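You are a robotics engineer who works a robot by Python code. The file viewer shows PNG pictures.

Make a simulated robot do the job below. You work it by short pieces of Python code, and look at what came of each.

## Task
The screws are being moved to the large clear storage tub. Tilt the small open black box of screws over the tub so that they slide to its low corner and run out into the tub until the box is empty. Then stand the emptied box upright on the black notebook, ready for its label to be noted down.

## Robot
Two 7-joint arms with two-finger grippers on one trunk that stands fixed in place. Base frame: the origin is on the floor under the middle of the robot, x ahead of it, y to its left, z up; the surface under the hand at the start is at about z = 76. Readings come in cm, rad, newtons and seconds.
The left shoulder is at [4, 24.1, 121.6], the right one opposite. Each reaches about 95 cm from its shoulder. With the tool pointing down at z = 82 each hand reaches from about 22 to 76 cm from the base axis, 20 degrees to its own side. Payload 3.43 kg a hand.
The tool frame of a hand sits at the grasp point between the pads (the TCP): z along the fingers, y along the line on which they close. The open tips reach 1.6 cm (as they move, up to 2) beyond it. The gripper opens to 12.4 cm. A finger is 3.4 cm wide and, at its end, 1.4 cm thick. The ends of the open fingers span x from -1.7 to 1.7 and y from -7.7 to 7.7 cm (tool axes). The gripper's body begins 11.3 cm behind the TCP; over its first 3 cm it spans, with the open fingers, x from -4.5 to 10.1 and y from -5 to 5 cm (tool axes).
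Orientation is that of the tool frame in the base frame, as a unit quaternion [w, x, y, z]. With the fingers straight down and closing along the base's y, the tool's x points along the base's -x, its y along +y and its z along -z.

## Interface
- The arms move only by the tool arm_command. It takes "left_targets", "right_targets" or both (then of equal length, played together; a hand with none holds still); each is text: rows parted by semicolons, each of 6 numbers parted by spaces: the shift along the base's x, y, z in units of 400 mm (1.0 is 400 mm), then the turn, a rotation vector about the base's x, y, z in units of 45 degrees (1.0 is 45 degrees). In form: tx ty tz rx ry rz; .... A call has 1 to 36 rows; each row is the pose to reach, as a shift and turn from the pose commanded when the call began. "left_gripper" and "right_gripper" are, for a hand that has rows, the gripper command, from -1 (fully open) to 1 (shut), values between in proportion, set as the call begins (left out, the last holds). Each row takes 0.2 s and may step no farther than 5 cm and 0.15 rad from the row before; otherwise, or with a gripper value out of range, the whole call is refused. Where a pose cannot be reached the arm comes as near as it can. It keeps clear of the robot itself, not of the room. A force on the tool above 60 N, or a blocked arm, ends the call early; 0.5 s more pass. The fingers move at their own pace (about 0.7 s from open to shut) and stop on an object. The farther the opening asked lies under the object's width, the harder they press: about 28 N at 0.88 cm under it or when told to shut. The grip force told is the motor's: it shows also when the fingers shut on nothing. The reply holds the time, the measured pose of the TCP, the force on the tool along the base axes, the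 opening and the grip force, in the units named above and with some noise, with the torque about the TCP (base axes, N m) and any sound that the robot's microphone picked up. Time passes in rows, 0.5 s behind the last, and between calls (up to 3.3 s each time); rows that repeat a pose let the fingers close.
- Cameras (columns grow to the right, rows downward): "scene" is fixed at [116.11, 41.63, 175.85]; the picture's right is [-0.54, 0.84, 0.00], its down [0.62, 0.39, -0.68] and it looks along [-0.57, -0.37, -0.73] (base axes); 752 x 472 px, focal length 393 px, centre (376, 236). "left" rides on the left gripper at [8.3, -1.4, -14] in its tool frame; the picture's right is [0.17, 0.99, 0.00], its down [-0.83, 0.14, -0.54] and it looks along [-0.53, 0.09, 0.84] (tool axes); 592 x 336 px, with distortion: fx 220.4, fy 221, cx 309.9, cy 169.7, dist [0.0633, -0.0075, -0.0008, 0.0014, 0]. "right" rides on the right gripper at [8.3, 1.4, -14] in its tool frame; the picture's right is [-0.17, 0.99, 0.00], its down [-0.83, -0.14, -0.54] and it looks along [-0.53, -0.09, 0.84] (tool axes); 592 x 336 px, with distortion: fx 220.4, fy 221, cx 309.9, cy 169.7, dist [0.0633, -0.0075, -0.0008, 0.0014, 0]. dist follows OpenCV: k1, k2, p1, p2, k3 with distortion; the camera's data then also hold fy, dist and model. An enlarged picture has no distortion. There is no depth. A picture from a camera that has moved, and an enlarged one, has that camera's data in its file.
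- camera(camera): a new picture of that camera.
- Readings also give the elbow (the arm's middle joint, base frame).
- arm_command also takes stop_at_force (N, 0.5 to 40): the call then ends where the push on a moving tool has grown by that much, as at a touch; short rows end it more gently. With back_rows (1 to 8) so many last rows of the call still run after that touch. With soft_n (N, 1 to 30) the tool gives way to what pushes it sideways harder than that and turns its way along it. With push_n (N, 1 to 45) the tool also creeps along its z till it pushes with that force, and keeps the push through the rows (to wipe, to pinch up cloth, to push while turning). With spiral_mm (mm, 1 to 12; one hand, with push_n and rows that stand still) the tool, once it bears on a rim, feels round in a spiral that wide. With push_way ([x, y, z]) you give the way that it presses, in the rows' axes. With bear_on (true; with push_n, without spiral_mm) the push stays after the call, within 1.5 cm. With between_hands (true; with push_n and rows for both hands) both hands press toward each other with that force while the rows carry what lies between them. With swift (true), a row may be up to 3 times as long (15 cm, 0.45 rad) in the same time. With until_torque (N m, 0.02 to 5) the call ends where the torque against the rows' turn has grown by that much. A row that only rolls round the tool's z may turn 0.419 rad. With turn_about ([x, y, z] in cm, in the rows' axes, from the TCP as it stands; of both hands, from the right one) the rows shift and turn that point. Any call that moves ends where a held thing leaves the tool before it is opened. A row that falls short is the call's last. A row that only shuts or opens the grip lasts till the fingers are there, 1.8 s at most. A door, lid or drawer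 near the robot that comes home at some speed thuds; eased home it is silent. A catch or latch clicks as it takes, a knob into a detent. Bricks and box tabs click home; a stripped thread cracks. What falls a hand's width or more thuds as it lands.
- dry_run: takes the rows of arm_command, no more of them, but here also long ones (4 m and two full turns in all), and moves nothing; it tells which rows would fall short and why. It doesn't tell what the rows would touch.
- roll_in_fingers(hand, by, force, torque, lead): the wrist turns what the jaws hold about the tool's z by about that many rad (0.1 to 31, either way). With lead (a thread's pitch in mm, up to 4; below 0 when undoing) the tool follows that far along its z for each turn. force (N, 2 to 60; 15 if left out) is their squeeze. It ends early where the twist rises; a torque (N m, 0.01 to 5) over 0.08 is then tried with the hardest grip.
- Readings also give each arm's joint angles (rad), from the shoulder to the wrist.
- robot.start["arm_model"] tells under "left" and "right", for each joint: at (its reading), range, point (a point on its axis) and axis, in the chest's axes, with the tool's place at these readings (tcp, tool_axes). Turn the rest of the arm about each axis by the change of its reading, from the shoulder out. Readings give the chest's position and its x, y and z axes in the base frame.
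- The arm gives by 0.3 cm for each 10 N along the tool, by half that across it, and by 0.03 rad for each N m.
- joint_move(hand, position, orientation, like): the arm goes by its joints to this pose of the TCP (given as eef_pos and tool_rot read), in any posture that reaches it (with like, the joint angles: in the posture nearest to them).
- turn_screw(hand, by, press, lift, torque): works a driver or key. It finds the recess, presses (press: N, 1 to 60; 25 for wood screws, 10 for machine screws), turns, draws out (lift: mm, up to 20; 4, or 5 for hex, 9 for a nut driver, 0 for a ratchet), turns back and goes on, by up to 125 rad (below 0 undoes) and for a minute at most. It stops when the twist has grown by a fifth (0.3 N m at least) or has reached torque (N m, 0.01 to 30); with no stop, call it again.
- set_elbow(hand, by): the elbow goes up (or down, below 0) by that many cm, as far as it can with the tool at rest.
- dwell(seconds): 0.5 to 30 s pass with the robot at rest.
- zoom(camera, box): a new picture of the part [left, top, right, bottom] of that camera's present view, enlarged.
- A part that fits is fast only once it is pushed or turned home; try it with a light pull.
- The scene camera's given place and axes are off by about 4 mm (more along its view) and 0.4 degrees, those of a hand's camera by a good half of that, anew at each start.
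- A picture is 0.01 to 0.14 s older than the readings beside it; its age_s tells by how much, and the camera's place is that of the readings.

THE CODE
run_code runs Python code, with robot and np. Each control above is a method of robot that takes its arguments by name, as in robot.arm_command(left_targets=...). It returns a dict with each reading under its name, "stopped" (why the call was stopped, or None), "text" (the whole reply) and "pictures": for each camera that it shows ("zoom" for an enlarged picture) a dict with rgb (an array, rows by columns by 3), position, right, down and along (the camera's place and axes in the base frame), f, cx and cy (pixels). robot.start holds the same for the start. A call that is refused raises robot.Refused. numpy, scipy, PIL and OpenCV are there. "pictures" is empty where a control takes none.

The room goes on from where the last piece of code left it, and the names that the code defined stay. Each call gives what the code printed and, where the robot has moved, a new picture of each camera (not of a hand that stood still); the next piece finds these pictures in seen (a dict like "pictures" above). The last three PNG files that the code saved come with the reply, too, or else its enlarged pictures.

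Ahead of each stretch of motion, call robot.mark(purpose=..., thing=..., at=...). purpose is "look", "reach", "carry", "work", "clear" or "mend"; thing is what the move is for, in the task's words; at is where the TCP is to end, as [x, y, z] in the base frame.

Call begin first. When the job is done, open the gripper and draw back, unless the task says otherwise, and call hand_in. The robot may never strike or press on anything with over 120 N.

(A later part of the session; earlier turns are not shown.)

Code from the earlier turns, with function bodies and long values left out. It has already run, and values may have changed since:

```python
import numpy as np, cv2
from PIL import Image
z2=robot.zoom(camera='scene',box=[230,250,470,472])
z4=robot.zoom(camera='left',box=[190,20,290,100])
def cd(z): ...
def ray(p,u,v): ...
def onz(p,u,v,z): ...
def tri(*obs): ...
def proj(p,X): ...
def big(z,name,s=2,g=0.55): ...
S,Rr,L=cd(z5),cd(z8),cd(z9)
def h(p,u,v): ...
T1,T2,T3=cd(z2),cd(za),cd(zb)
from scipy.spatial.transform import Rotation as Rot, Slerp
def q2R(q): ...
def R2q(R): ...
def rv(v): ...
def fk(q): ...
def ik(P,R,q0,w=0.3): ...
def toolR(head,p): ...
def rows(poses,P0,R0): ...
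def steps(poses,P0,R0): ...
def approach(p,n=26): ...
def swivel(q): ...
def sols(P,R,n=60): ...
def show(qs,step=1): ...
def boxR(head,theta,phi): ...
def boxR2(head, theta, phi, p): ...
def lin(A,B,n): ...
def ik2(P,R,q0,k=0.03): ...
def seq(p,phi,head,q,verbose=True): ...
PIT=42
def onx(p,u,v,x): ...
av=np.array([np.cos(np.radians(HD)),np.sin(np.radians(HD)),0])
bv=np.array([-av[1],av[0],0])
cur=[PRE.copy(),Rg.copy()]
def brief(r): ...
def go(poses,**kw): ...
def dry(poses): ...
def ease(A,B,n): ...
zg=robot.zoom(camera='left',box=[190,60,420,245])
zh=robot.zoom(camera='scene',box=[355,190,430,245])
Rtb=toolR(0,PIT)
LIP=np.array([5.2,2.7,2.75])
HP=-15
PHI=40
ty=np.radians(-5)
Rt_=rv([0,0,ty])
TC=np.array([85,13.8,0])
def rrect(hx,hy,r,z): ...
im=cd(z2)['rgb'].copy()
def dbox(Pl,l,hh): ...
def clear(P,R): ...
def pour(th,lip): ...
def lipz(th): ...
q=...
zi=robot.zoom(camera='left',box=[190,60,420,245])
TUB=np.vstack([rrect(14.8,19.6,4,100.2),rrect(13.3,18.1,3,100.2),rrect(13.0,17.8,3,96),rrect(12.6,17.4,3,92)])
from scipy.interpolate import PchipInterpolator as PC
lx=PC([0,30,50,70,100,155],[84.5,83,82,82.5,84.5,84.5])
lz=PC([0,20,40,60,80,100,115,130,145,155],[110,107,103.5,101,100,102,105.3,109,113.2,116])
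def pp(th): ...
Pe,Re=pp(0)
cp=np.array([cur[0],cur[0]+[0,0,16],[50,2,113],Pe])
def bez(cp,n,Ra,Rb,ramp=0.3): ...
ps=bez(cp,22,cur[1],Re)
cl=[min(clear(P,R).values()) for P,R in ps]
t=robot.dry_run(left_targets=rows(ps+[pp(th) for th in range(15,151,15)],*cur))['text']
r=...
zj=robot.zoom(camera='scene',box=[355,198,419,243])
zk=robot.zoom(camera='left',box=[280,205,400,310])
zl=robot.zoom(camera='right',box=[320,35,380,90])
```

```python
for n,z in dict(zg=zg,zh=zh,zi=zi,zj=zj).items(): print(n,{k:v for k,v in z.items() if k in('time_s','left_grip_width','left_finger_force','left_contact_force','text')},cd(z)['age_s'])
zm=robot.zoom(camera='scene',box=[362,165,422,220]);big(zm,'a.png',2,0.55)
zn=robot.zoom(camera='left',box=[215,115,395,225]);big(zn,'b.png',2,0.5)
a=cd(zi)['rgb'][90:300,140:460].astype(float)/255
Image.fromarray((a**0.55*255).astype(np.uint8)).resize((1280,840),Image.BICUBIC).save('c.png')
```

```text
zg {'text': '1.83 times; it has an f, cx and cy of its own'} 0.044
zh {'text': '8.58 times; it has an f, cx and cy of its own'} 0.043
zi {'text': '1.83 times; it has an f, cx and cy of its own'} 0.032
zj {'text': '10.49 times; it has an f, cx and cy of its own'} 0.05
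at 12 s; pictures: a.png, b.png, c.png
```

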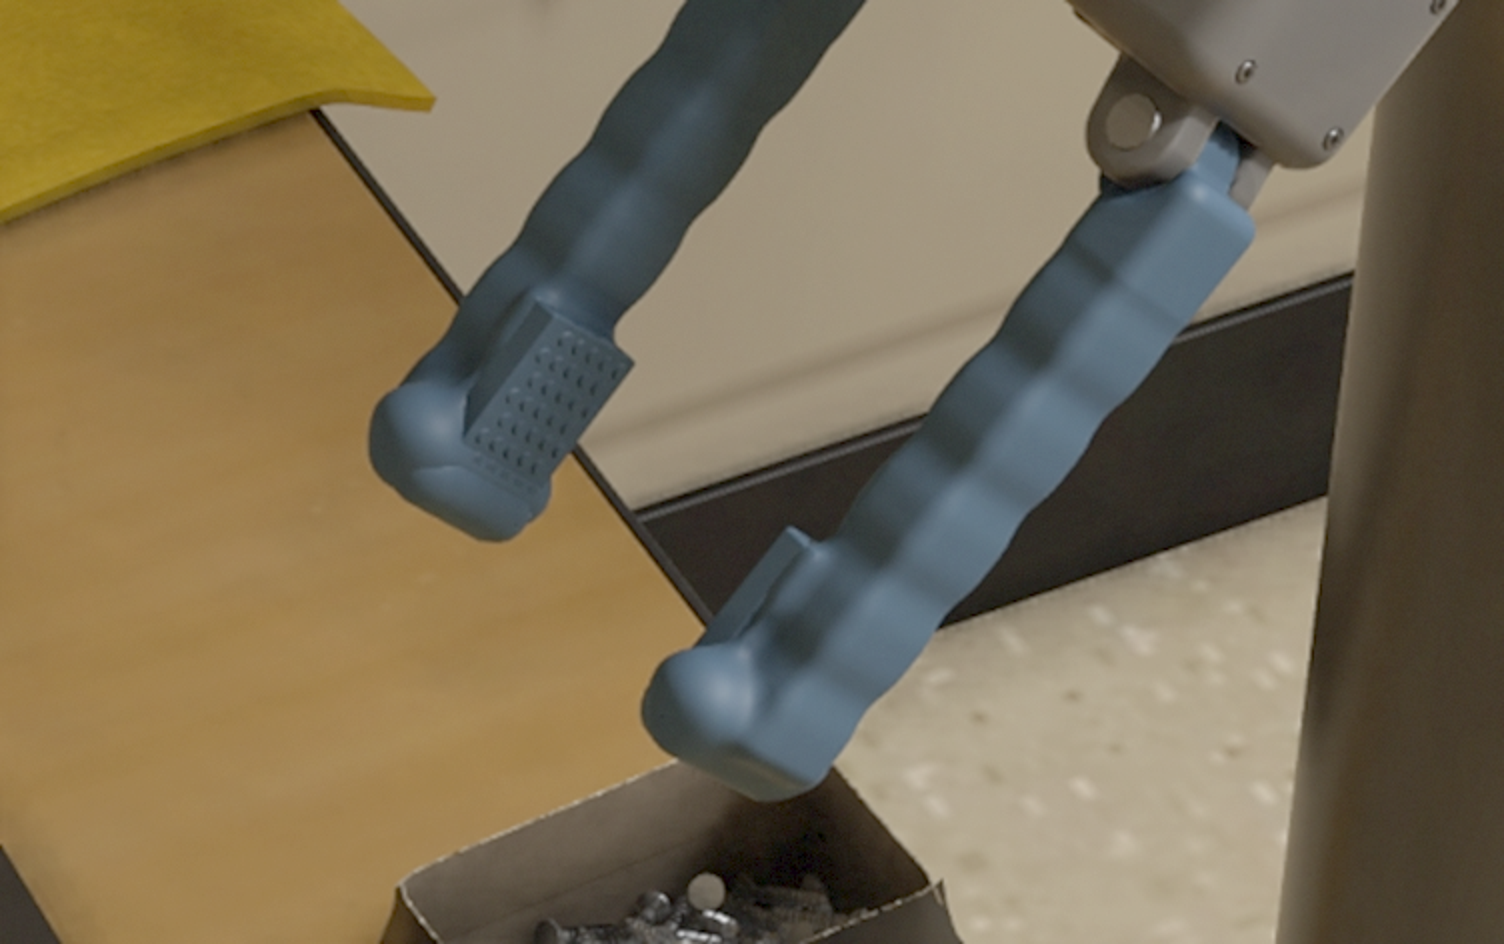

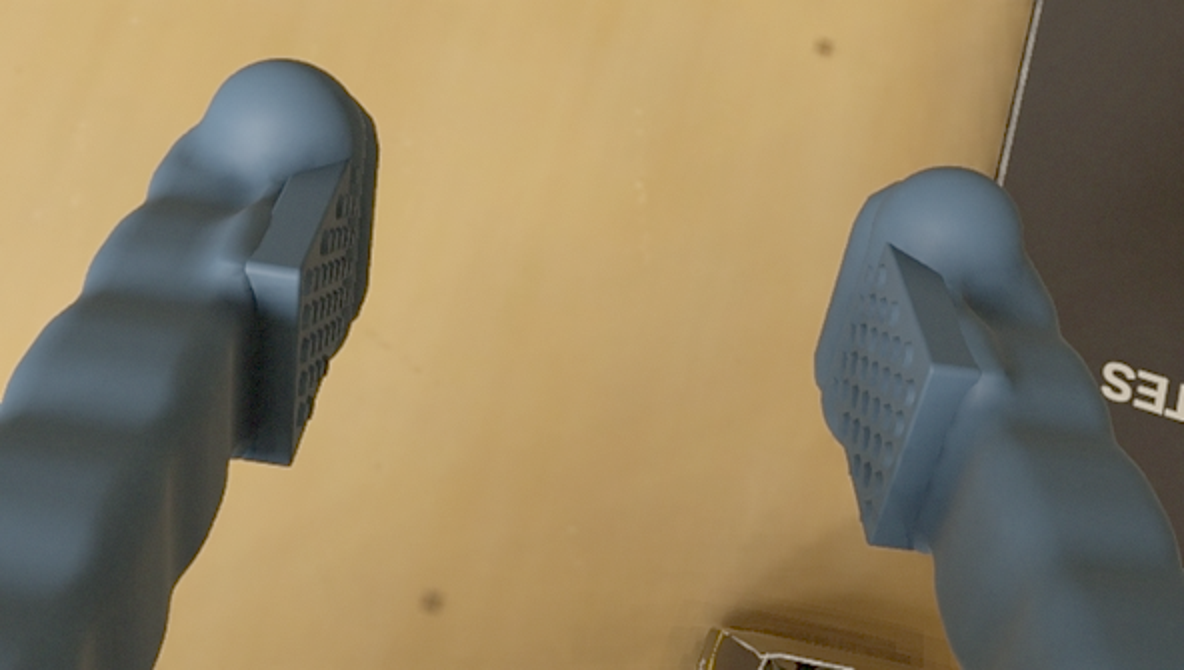

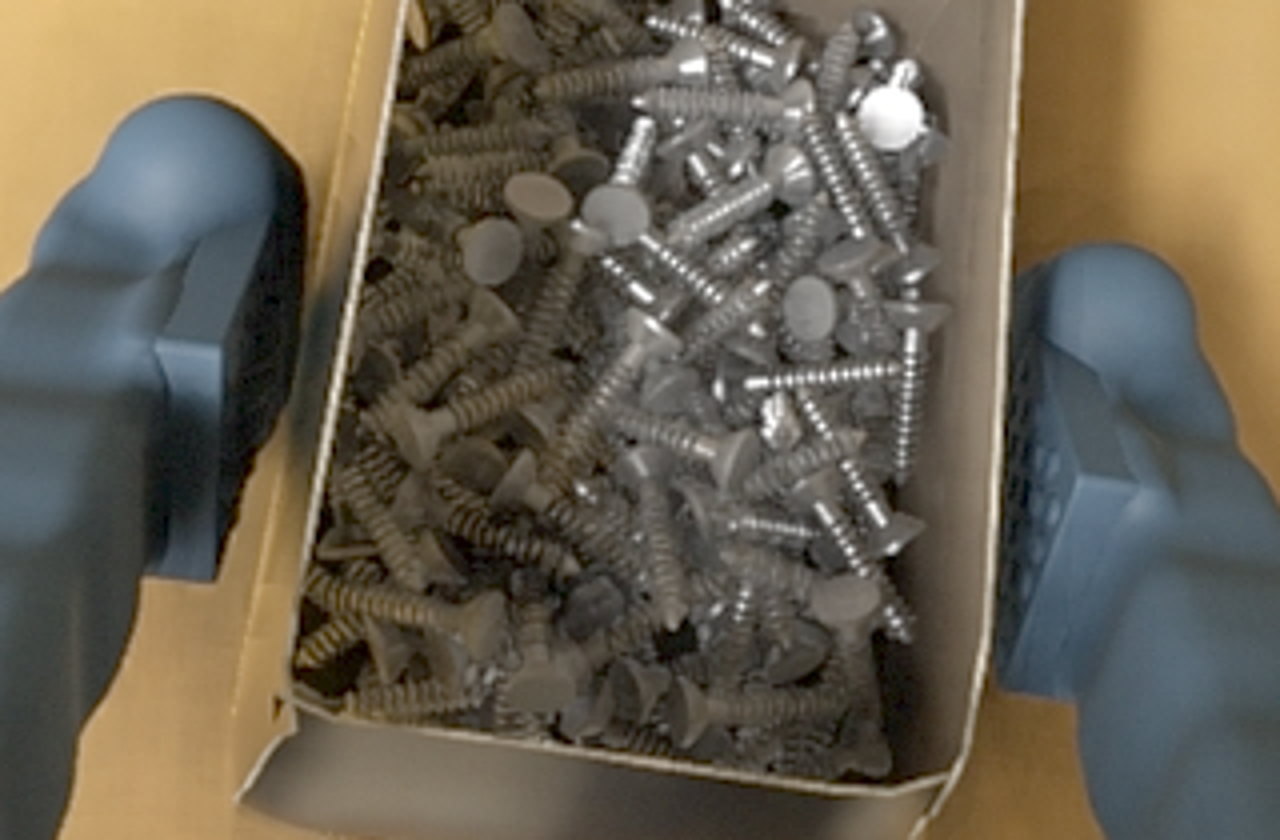

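```python
J,K,Lr=cd(zj),cd(zk),cd(zl)
cs={'A':(h(J,597,595),h(K,550,118),h(Lr,663,610)),'B':(h(J,428,390),h(K,770,160),h(Lr,438,567)),'C':(h(K,712,585),h(Lr,553,112)),'D':(h(J,1083,392),h(K,480,540),h(Lr,793,168))}
top={k:onz(*[o for o in v if o[0] is K][0],82.05) for k,v in cs.items()}
c=np.mean(list(top.values()),0);d=(top['A']-top['D']+top['B']-top['C'])/2;print('centre',c,np.degrees(np.arctan2(d[1],d[0])))
def loc(X): return np.r_[(X-c)@np.c_[av,bv],X[2]].round(2)
for k,v in cs.items(): X,e=tri(*v);print(k,loc(X),e)
for n,o in dict(yl_front=(h(J,582,762),h(K,503,92)),yl_rear=(h(J,1132,527),h(K,427,533)),W=(h(J,627,792),h(K,485,122)),bot_front=(h(J,578,855),h(K,493,90)),bot_rear=(h(J,1125,622),h(K,417,520))).items():
    X,e=tri(*o);print(n,loc(X),e)
# table height from spots seen by the left camera from several places
G1=cd(zg)
print('spot1',tri(h(G1,148,128),h(K,195,58)),tri(h(G1,148,128),h(K,195,58),h(Rr,960,628),(cd(z4),427,320)),tri(h(G1,148,128),(cd(z4),427,320)))
print('spot1 scene',tri(h(G1,148,128),h(T1,935,16)))
for z in (76,76.3,76.6): print(z,[loc(onz(J,u/2,v/2,z)) for u,v in [(578,855),(850,737),(1125,622)]])
zo=robot.zoom(camera='left',box=[305,212,345,300]);big(zo,'a.png',2,0.6)
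zp=robot.zoom(camera='scene',box=[366,216,392,240]);big(zp,'b.png',2,0.45)
```

```text
centre [33.19676806 -6.65329183 82.05      ] -28.256904691554222
A [ 4.46  2.29 81.73] [0.16, 0.28, 0.21]
B [ 4.52 -3.08 81.79] [0.16, 0.24, 0.17]
C [-4.78 -3.05 80.81] [0.08, 0.08]
D [-4.73  2.31 81.7 ] [0.19, 0.32, 0.22]
yl_front [ 5.17  3.29 79.33] [0.05, 0.05]
yl_rear [-5.12  3.45 79.63] [0.03, 0.03]
W [ 4.41  3.45 78.36] [0.05, 0.05]
bot_front [ 5.28  3.23 77.15] [0.03, 0.03]
bot_rear [-5.33  3.27 77.12] [0.03, 0.03]
spot1 (array([42.48,  1.13, 75.95]), [0.04, 0.04]) (array([42.37,  0.99, 76.18]), [0.07, 0.19, 0.28, 0.33]) (array([42.51,  0.91, 76.14]), [0.2, 0.2])
spot1 scene (array([42.04,  1.02, 76.51]), [0.07, 0.07])
76 [array([ 4.72,  2.34, 76.  ]), array([-0.54,  2.32, 76.  ]), array([-5.95,  2.37, 76.  ])]
76.3 [array([ 4.86,  2.58, 76.3 ]), array([-0.38,  2.55, 76.3 ]), array([-5.77,  2.61, 76.3 ])]
76.6 [array([ 5.  ,  2.82, 76.6 ]), array([-0.23,  2.79, 76.6 ]), array([-5.6 ,  2.84, 76.6 ])]
at 12 s; pictures: a.png, b.png
```

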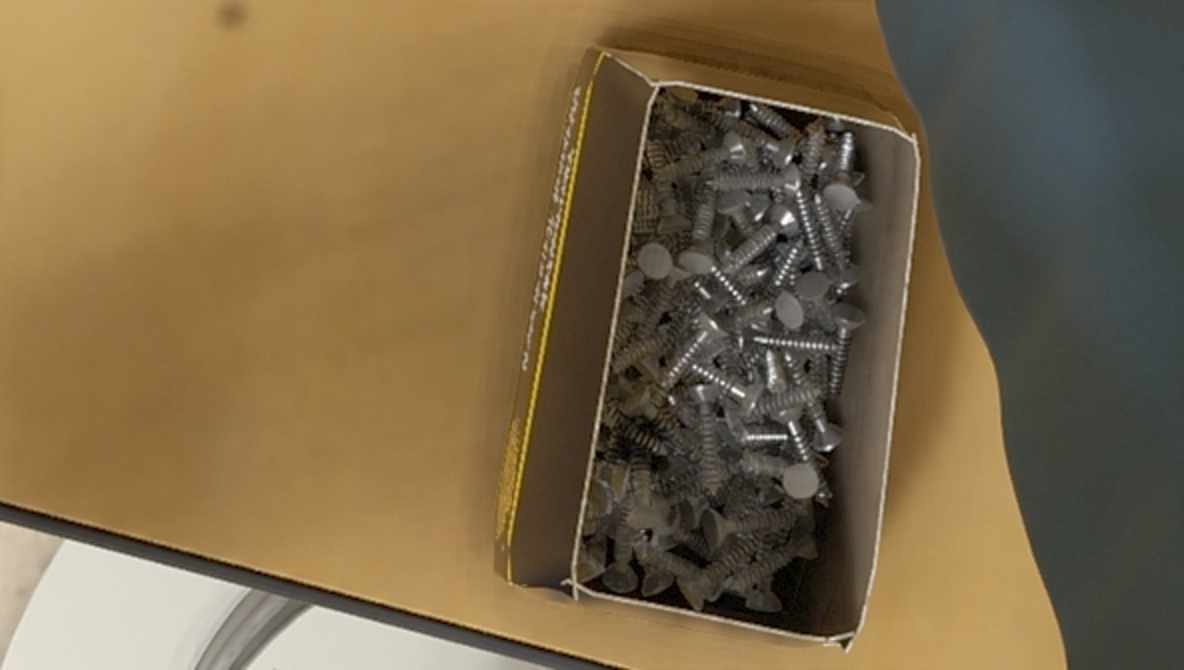

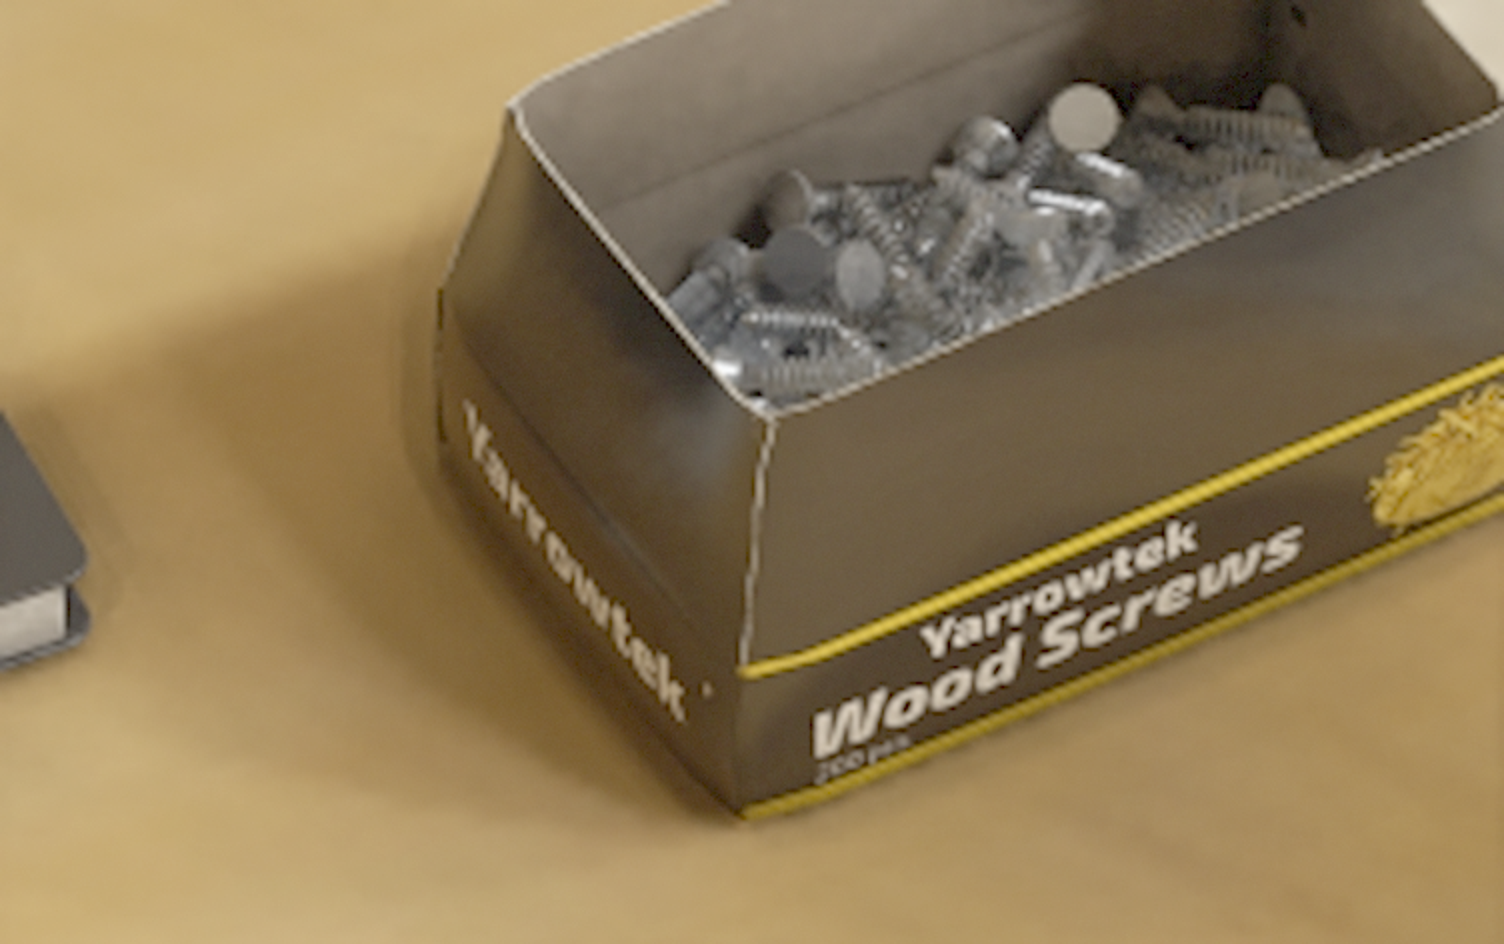

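```python
HD=-27.7;av=np.array([np.cos(np.radians(HD)),np.sin(np.radians(HD)),0]);bv=np.array([-av[1],av[0],0])
Rg=toolR(HD,PIT)
G2=np.array([32.17,-6.64,79.3])+0.05*bv+0.25*av
ps=bez(np.array([cur[0],cur[0]+[-5,-2.5,-5],G2+[0.5,-0.25,10],G2]),12,cur[1],Rg,ramp=0.4)
print([p.round(1).tolist() for p,_ in ps],steps(ps,*cur))
t=robot.dry_run(left_targets=rows(ps,*cur))['text'];print(t)
if 'every row' in t:
    robot.mark(purpose='mend',thing='small open black box of screws',at=(G2-[0,0,0.9]).round(1).tolist())
    r=go(ps,left_gripper=-0.55)
    if not r['stopped']:
        r=go(lin(cur,(G2-[0,0,0.9],Rg),4),stop_at_force=3)
```

```text
[[43.2, -2.1, 100.3], [42.3, -2.6, 99.4], [40.9, -3.2, 97.9], [39.2, -4.0, 95.9], [37.5, -4.8, 93.6], [35.9, -5.5, 91.2], [34.6, -6.1, 88.6], [33.6, -6.5, 85.9], [32.9, -6.7, 83.3], [32.6, -6.7, 81.1], [32.4, -6.7, 79.8], [32.4, -6.7, 79.3]] (np.float64(2.973400342625185), 0.009883408034892679)
every row is in reach
stopped None {'eef_pos': [32.29, -6.55, 79.11], 'tool_rot': [0.097, 0.888, -0.216, 0.395], 'contact_force': [-0.4, -0.5, 0.4], 'wrist_torque': [0.02, 0.0, 0.03], 'grip_width': 9.58, 'finger_force': 0.0, 'joint angles': [0.634, 0.356, -1.751, 2.234, 0.349, -1.885, -1.204], 'elbow': [24.43, 33.91, 92.56]}
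left joints allow a turn about the tool's z of: [2.967, -3.316]
stopped None {'eef_pos': [32.53, -6.6, 78.36], 'tool_rot': [0.097, 0.888, -0.216, 0.395], 'contact_force': [0.1, 0.7, 0.0], 'wrist_torque': [-0.03, -0.03, -0.03], 'grip_width': 9.58, 'finger_force': 0.1, 'joint angles': [0.635, 0.358, -1.763, 2.211, 0.333, -1.857, -1.203], 'elbow': [24.61, 33.98, 92.56]}
left joints allow a turn about the tool's z of: [2.967, -3.316]
at 16 s; pictures: scene, left
```

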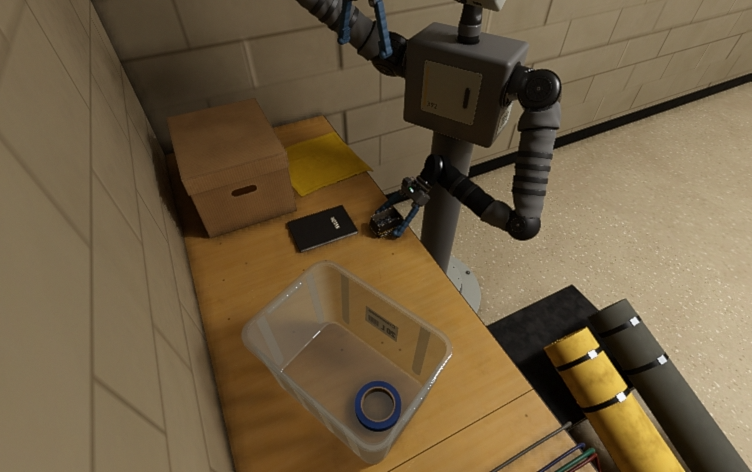

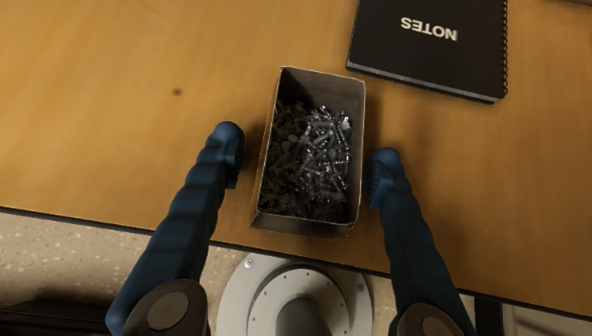

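```python
zq=robot.zoom(camera='scene',box=[362,200,422,245]);big(zq,'a.png',2,0.6)
Qs=cd(zq)
for s in (1,-1):
    Pt=np.array(r['left_eef_pos'])+Rg@np.array([-0.9,s*5.5,1.1])
    print(Pt.round(2),proj(Qs,Pt)*2,proj(Qs,[Pt[0],Pt[1],76.3])*2)
print(proj(Qs,c+5.2*av+2.95*bv-[0,0,6])*2)
```

```text
[ 30.16 -11.57  76.96] [494.24340868 362.41722564] [493.97979331 389.7072287 ]
[35.28 -1.83 76.96] [832.59411821 771.66320817] [831.1169602  798.81200678]
[465.40202802 845.07289973]
at 16 s; pictures: a.png
```

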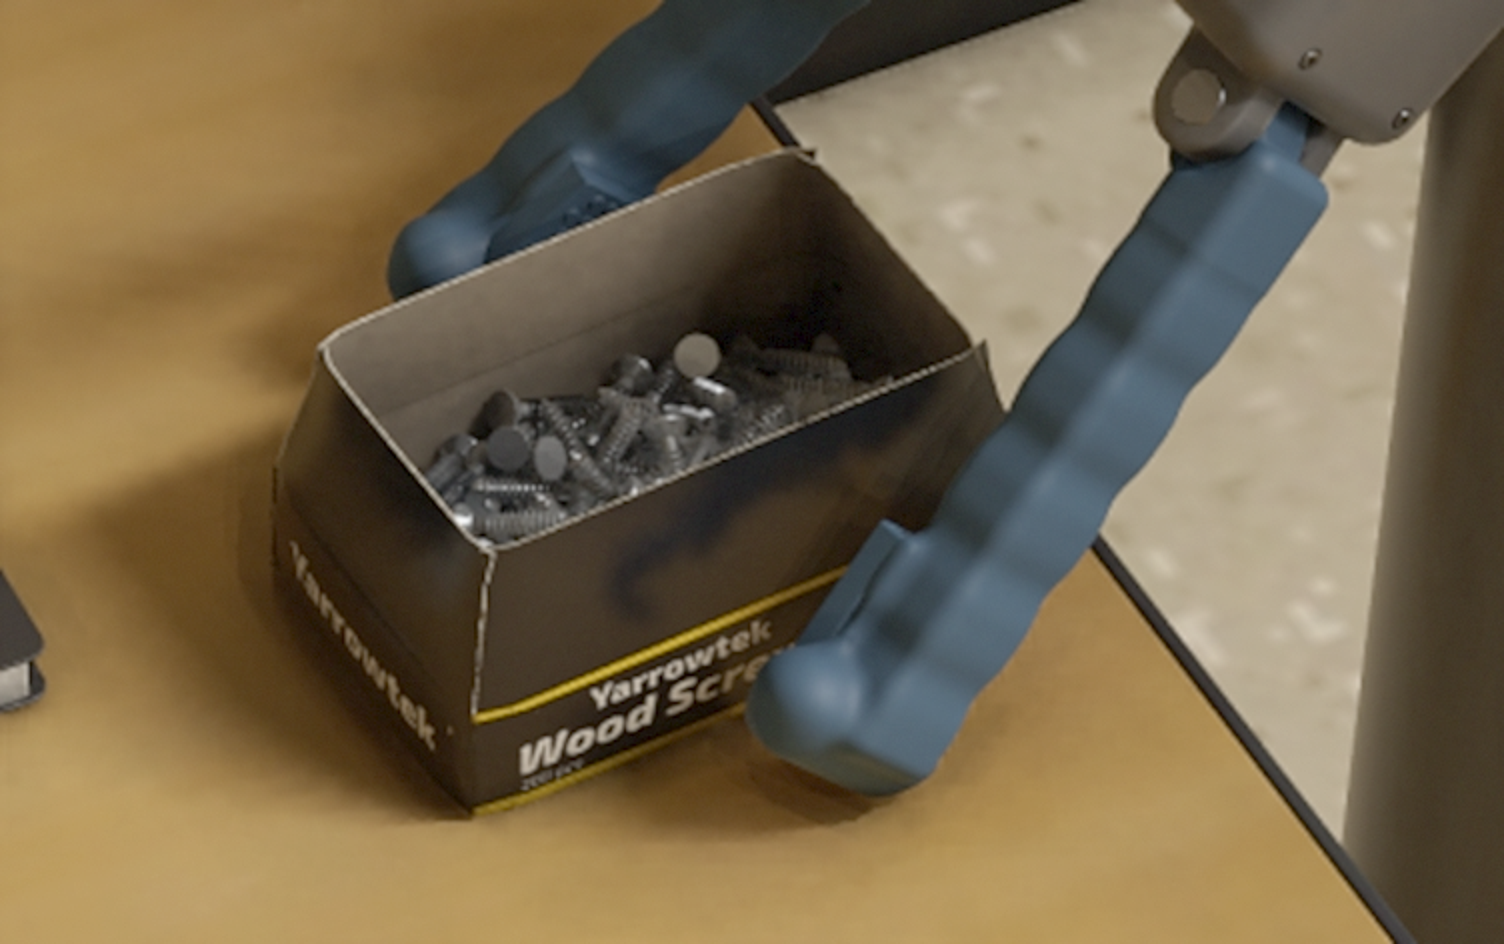

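```python
robot.mark(purpose='mend',thing='small open black box of screws',at=(cur[0]+[0,0,1.5]).round(1).tolist())
r=go([(cur[0].copy(),cur[1].copy())],left_gripper=1.0);print(r['time_s'])
zr=robot.zoom(camera='left',box=[190,55,420,245]);big(zr,'a.png',2,0.6)
ZG=r['left_eef_pos'][2]
if r['left_grip_width']>6 and abs(r['left_contact_force'][2])<5:
    r=go(ease(cur,(cur[0]+[0,0,1.5],cur[1]),4));print(r['time_s'])
    zs=robot.zoom(camera='left',box=[190,55,420,245]);big(zs,'b.png',2,0.6)
    zt=robot.zoom(camera='scene',box=[362,197,422,242]);big(zt,'c.png',2,0.6)
```

```text
stopped None {'eef_pos': [32.53, -6.59, 78.36], 'tool_rot': [0.097, 0.888, -0.216, 0.395], 'contact_force': [0.2, -0.4, -0.4], 'mean force': [-0.12, -0.01, 0.26], 'wrist_torque': [-0.06, -0.16, 0.05], 'grip_width': 7.2, 'finger_force': 27.7, 'joint angles': [0.635, 0.358, -1.763, 2.211, 0.332, -1.857, -1.203], 'elbow': [24.61, 33.98, 92.56]}
left joints allow a turn about the tool's z of: [2.967, -3.316]
17.4
stopped None {'eef_pos': [32.33, -6.71, 79.84], 'tool_rot': [0.097, 0.889, -0.215, 0.393], 'contact_force': [0.0, 0.2, -5.3], 'wrist_torque': [0.03, 0.02, 0.01], 'grip_width': 7.2, 'finger_force': 27.5, 'joint angles': [0.63, 0.354, -1.731, 2.25, 0.372, -1.904, -1.213], 'elbow': [24.54, 33.89, 92.58]}
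left joints allow a turn about the tool's z of: [2.967, -3.316]
18.6
at 19 s; pictures: scene, left, a.png, b.png, c.png
```

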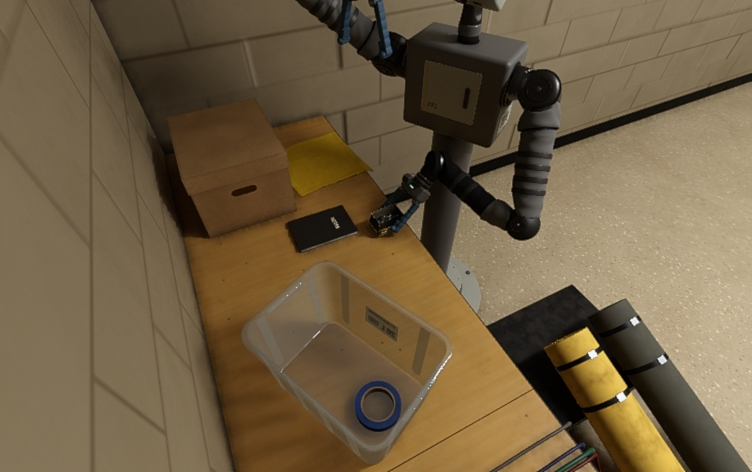

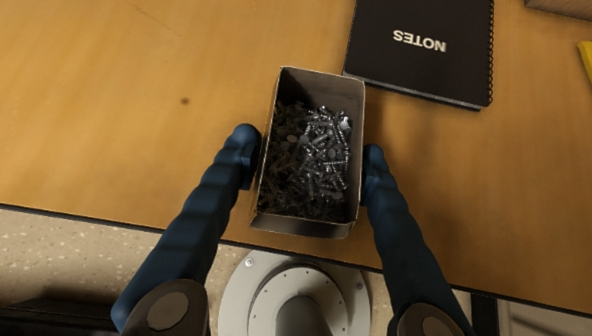

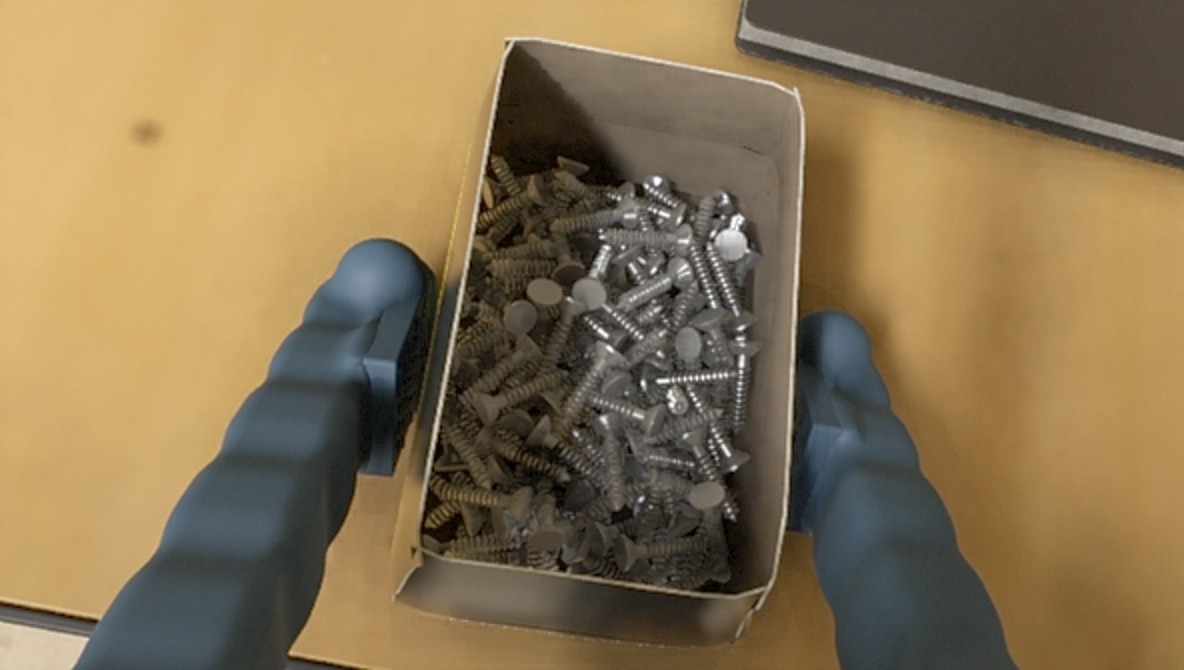

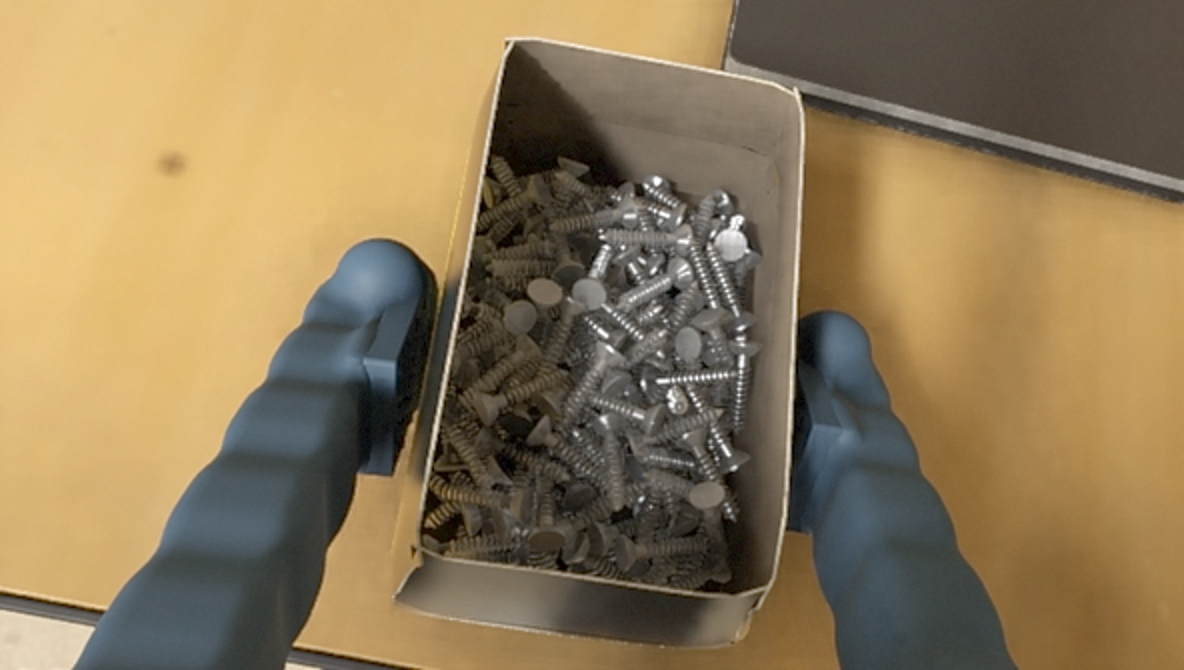

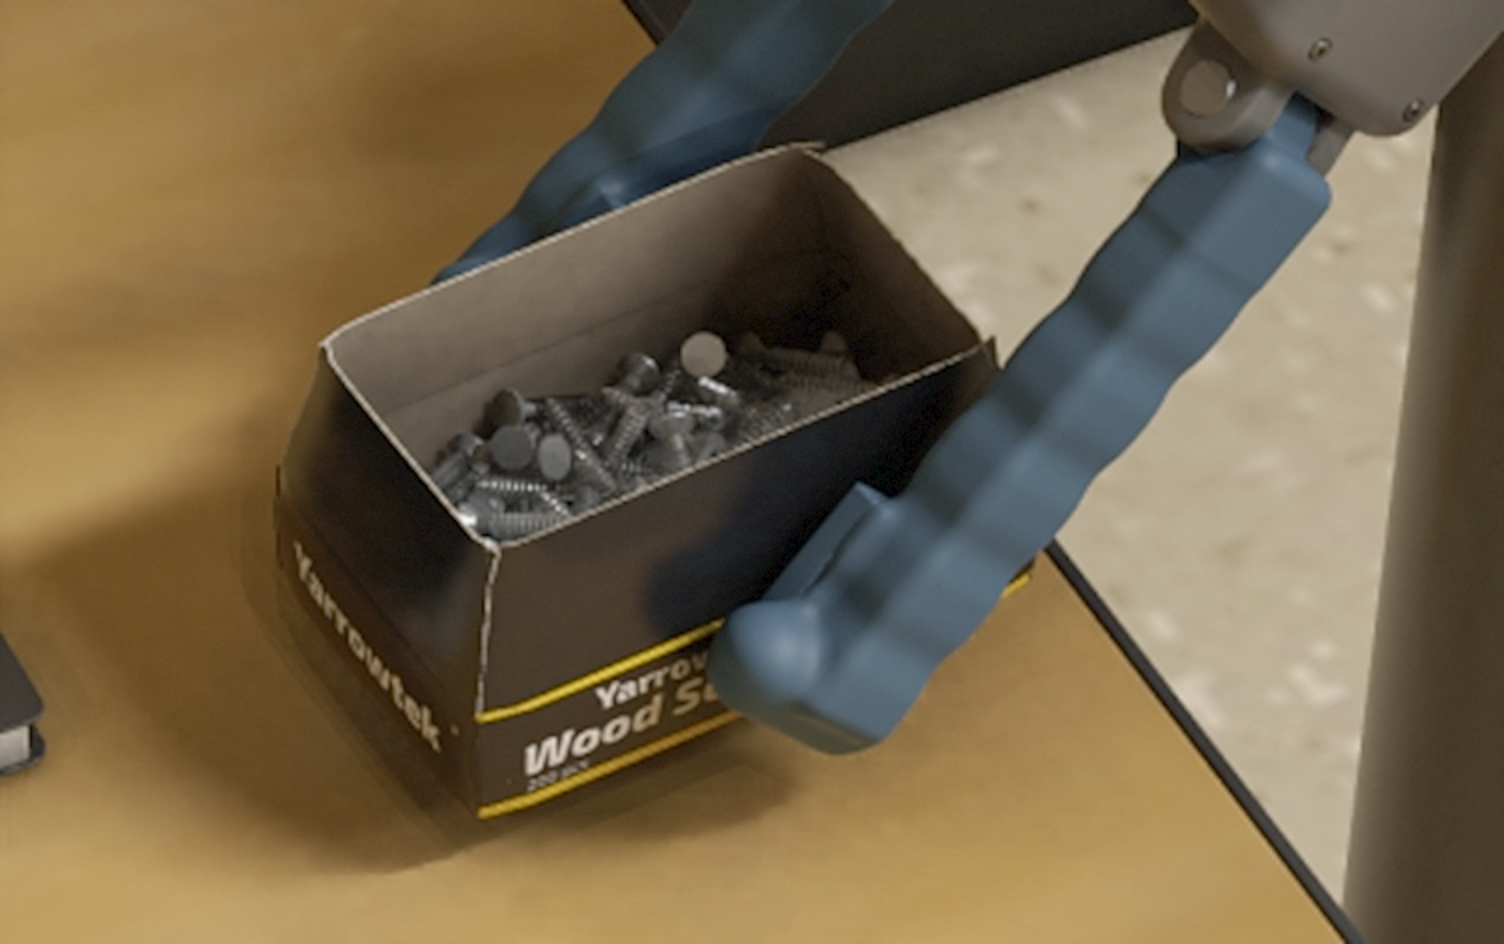

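```python
LIP=np.array([5.0,2.7,3.25]);PHI=52
def clear(P,R):
    Pl=(TUB-P)@R;Pb=Pl@Rtb.T
    return dict(box=dbox(Pb,[-5,-3.6,-2.4],[5.9,3.6,3.3]),fing=dbox(Pl,[-1.7,-5.6,-11.3],[1.7,5.6,2]),body=dbox(Pl,[-4.5,-5.5,-29],[4.5,5.5,-11.3]),cam=dbox(Pl,[0,-4,-17],[11,1.5,-11.3]))
lx=PC([0,30,50,70,100,155],[84.5,83.5,82.5,83,84.5,84.5])
lz=PC([0,20,40,60,80,100,115,130,145,155],[110,107.5,104.5,102,101.3,103.5,107,111,115,117.5])
def pp(th): return pour(th,[float(lx(th)),11,float(lz(th))])
q=np.array(r['left_joint angles'])
Pe,Re=pp(0)
ps=bez(np.array([cur[0],cur[0]+[0,0,15],[50,2,113],Pe]),26,cur[1],Re,ramp=0.35)
for P,R in ps: q,e=ik2(P,R,q)
for th in range(0,156,10):
    P,R=pp(th);q,e=ik2(P,R,q)
    print(th,P.round(1),{k:float(round(v,1)) for k,v in clear(P,R).items()},q.round(2),round(e,1))
cl=[min(clear(P,R).values()) for P,R in ps];print(np.round(cl,1),steps(ps,*cur))
t=robot.dry_run(left_targets=rows(ps+[pp(th) for th in range(15,151,15)],*cur))['text'];print(t)
if 'every row' in t and min(cl)>3:
    robot.mark(purpose='carry',thing='small open black box of screws',at=Pe.round(1).tolist())
    r=go(ps)
    zs2=robot.zoom(camera='left',box=[190,55,420,245]);big(zs2,'a.png',2,0.6)
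```

```text
0 [ 79.    9.7 106.8] {'box': 4.7, 'fing': 7.7, 'body': 10.8, 'cam': 14.1} [ 1.29  0.4  -1.05  1.37  1.17 -1.4  -2.16] 0.0
10 [ 78.6   8.6 106.5] {'box': 4.6, 'fing': 7.6, 'body': 11.1, 'cam': 14.1} [ 1.32  0.34 -1.04  1.28  1.27 -1.51 -1.95] 0.0
20 [ 78.6   7.3 106.2] {'box': 4.2, 'fing': 6.3, 'body': 11.2, 'cam': 13.8} [ 1.35  0.28 -1.03  1.19  1.32 -1.58 -1.72] 0.0
30 [ 79.2   6.1 105.8] {'box': 4.1, 'fing': 5.4, 'body': 10.8, 'cam': 13.1} [ 1.36  0.22 -1.02  1.09  1.33 -1.61 -1.46] 0.0
40 [ 79.9   5.3 105.4] {'box': 4.4, 'fing': 4.8, 'body': 10.3, 'cam': 12.2} [ 1.36  0.18 -1.    1.04  1.3  -1.59 -1.19] 0.0
50 [ 80.8   5.  104.9] {'box': 5.4, 'fing': 4.9, 'body': 9.6, 'cam': 11.2} [ 1.34  0.17 -0.98  1.04  1.23 -1.53 -0.94] 0.0
60 [ 82.    5.2 104.9] {'box': 6.2, 'fing': 5.5, 'body': 9.1, 'cam': 10.2} [ 1.3   0.18 -0.95  1.06  1.13 -1.44 -0.73] 0.0
70 [ 82.9   5.7 105.3] {'box': 6.6, 'fing': 6.0, 'body': 7.9, 'cam': 8.2} [ 1.25  0.21 -0.92  1.12  1.02 -1.34 -0.55] 0.0
80 [ 83.6   6.3 105.9] {'box': 7.4, 'fing': 6.0, 'body': 6.6, 'cam': 6.0} [ 1.18  0.24 -0.88  1.19  0.88 -1.23 -0.4 ] 0.0
90 [ 84.1   7.  107.2] {'box': 8.9, 'fing': 6.4, 'body': 6.0, 'cam': 4.6} [ 1.12  0.26 -0.83  1.26  0.74 -1.12 -0.28] 0.0
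100 [ 84.    7.8 109.2] {'box': 10.0, 'fing': 7.2, 'body': 6.1, 'cam': 3.8} [ 1.05  0.28 -0.77  1.34  0.6  -1.01 -0.16] 0.0
110 [ 83.5   8.6 111.7] {'box': 11.4, 'fing': 8.3, 'body': 6.8, 'cam': 3.8} [ 0.98  0.29 -0.7   1.41  0.45 -0.91 -0.07] 0.0
120 [ 82.9   9.4 114.4] {'box': 13.4, 'fing': 9.8, 'body': 7.9, 'cam': 4.2} [ 0.91  0.27 -0.62  1.47  0.31 -0.79  0.  ] 0.0
130 [ 82.2  10.2 117.1] {'box': 15.2, 'fing': 11.3, 'body': 8.9, 'cam': 4.6} [ 0.85  0.24 -0.53  1.5   0.18 -0.65  0.05] 0.0
140 [ 81.5  11.1 119.5] {'box': 17.1, 'fing': 12.6, 'body': 9.7, 'cam': 4.7} [ 0.79  0.19 -0.43  1.51  0.06 -0.48  0.07] 0.0
150 [ 81.   12.  121.7] {'box': 18.9, 'fing': 13.9, 'body': 10.0, 'cam': 4.6} [ 0.76  0.13 -0.34  1.49 -0.02 -0.29  0.07] 0.0
[33.6 33.3 32.9 32.1 30.7 29.  27.  24.9 22.7 20.4 18.  15.4 12.9 10.4
  8.2  6.3  5.2  5.3  5.3  5.1  5.   4.9  4.6  4.5  4.6  4.7] (np.float64(3.2799936588381082), 0.011433649349661085)
every row is in reach
stopped None {'eef_pos': [78.84, 9.7, 106.69], 'tool_rot': [0.055, 0.906, -0.118, 0.402], 'contact_force': [-0.3, 1.2, -6.0], 'wrist_torque': [0.0, 0.01, -0.01], 'grip_width': 7.2, 'finger_force': 27.8, 'joint angles': [1.108, 0.258, -0.689, 1.363, 1.026, -1.595, -2.286], 'elbow': [37.12, 31.36, 107.61]}
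left joints allow a turn about the tool's z of: [0.873, -3.316]
at 24 s; pictures: scene, left, a.png
```

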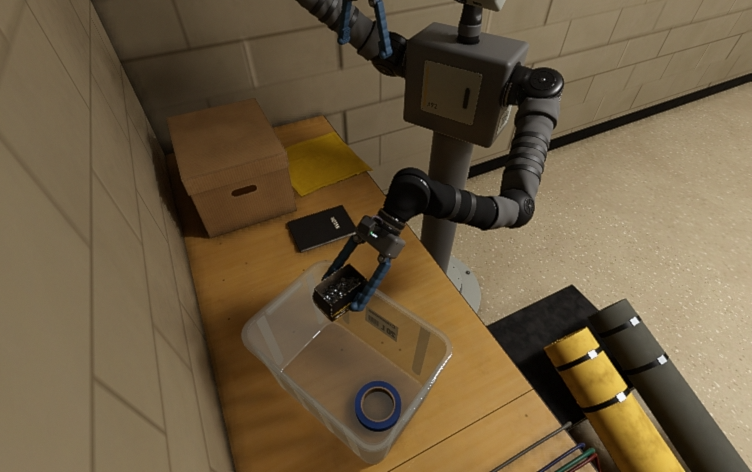

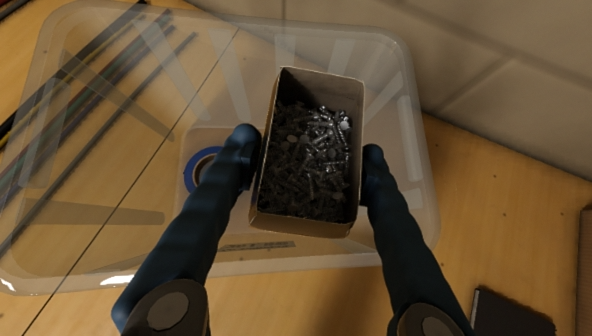

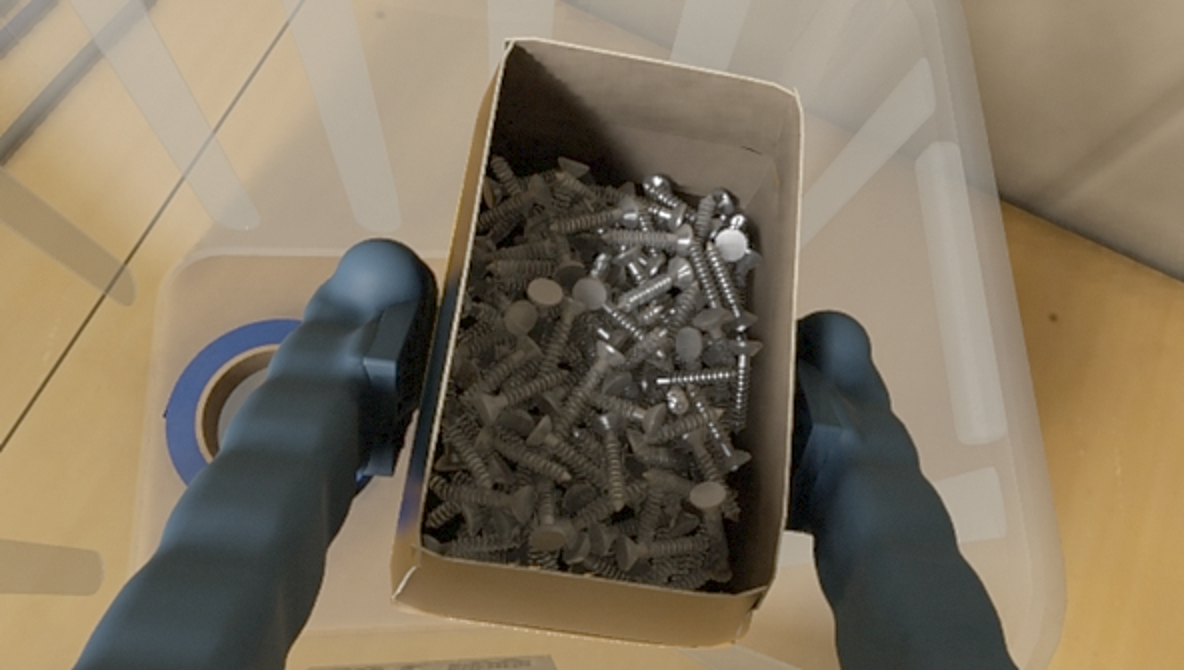

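```python
p=seen['left']
print([onz(p,u,v,100).round(1)[:2].tolist() for u,v in [(200,279),(330,268),(440,225),(425,120),(408,45),(300,21),(150,3),(22,80),(10,293)]])
ly=PC([0,60,100,155],[11,9.5,9,9.5])
def pp(th): return pour(th,[float(lx(th)),float(ly(th)),float(lz(th))])
print([float(round(min(clear(*pp(th)).values()),1)) for th in range(0,156,10)])
ths=np.cumsum([1,2.5,4,5,5,5,5,5,4.5,4,3.5,3,3,3,2.5,2.5,2.5,2.5,2,2,2,2,2,2,1.5,1]);print(ths[-1])
ps=[pp(t_) for t_ in ths];print(steps(ps,*cur))
t=robot.dry_run(left_targets=rows(ps,*cur))['text'];print(t)
im=p['rgb'].copy()
for X in rrect(14.8,19.6,4,100.2):
    u,v=proj(p,X);cv2.circle(im,(int(u),int(v)),1,(255,0,0),-1)
Image.fromarray(im).resize((1184,672)).save('a.png')
```

```text
[[71.9, 19.5], [70.7, 8.2], [72.9, -3.9], [84.6, -5.7], [95.0, -6.2], [99.0, 7.1], [101.0, 23.5], [91.7, 33.8], [73.6, 32.3]]
[4.7, 4.6, 4.2, 4.1, 4.5, 5.0, 5.1, 5.4, 5.5, 4.6, 3.8, 3.8, 4.2, 4.6, 4.7, 4.6]
78.0
(np.float64(0.817072901217263), 0.14749946097340288)
every row is in reach
at 24 s; pictures: scene, a.png
```

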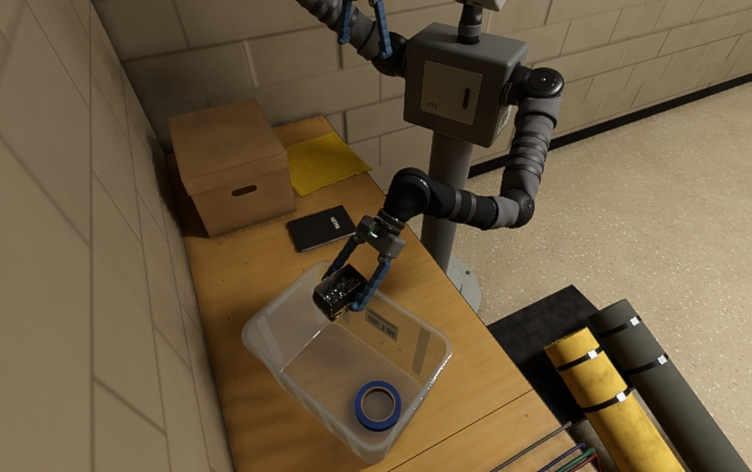

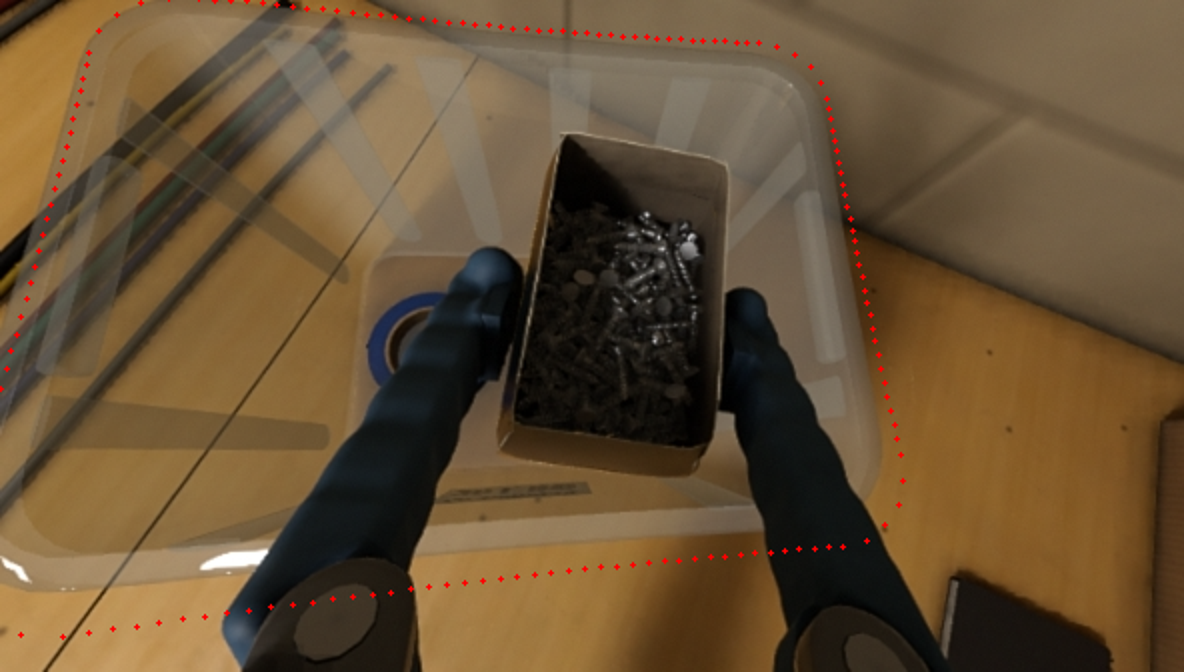

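```python
TC=np.array([85.4,14,0])
TUB=np.vstack([rrect(14.3,19.6,4,100.2),rrect(12.8,18.1,3,100.2),rrect(12.5,17.8,3,96),rrect(12.1,17.4,3,92)])
lx=PC([0,30,50,70,100,155],[84.5,84,83.3,84,85,85])
cl=[float(round(min(clear(*pp(th)).values()),1)) for th in range(0,156,10)];print(cl)
ths=np.cumsum([1,2,3,4,4,4,4,4,4,4,3.5,3.5,3,3,3,3,2.5,2.5,2.5,2.5,2.5,2.5,2.5,2,2,2,1.5,1,0.5]);print(ths[-1])
ps=[pp(t_) for t_ in ths];print(steps(ps,*cur))
t=robot.dry_run(left_targets=rows(ps,*cur))['text'];print(t)
if 'every row' in t and min(cl)>3:
    robot.mark(purpose='work',thing='small open black box of screws',at=ps[-1][0].round(1).tolist())
    r=go(ps);TH=ths[-1]
    zs3=robot.zoom(camera='left',box=[190,55,420,245]);big(zs3,'a.png',2,0.6)
    zs4=robot.zoom(camera='scene',box=[230,220,470,472]);big(zs4,'b.png',2,0.7)
```

```text
[4.3, 4.3, 4.0, 4.0, 4.4, 4.9, 5.0, 5.3, 5.3, 4.5, 3.8, 3.8, 4.2, 4.6, 4.8, 4.7]
79.5
(np.float64(0.6788859937845414), 0.11880408167466035)
every row is in reach
stopped None {'eef_pos': [84.4, 4.39, 105.64], 'tool_rot': [0.409, 0.603, 0.65, 0.216], 'contact_force': [0.0, 0.1, -5.4], 'wrist_torque': [0.01, 0.05, 0.02], 'grip_width': 7.2, 'finger_force': 27.8, 'joint angles': [1.056, -0.009, -0.456, 1.114, 0.634, -1.337, -0.653], 'elbow': [37.28, 22.54, 106.36]}
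left joints allow a turn about the tool's z of: [2.793, -1.92]
at 31 s; pictures: scene, left, a.png, b.png
```

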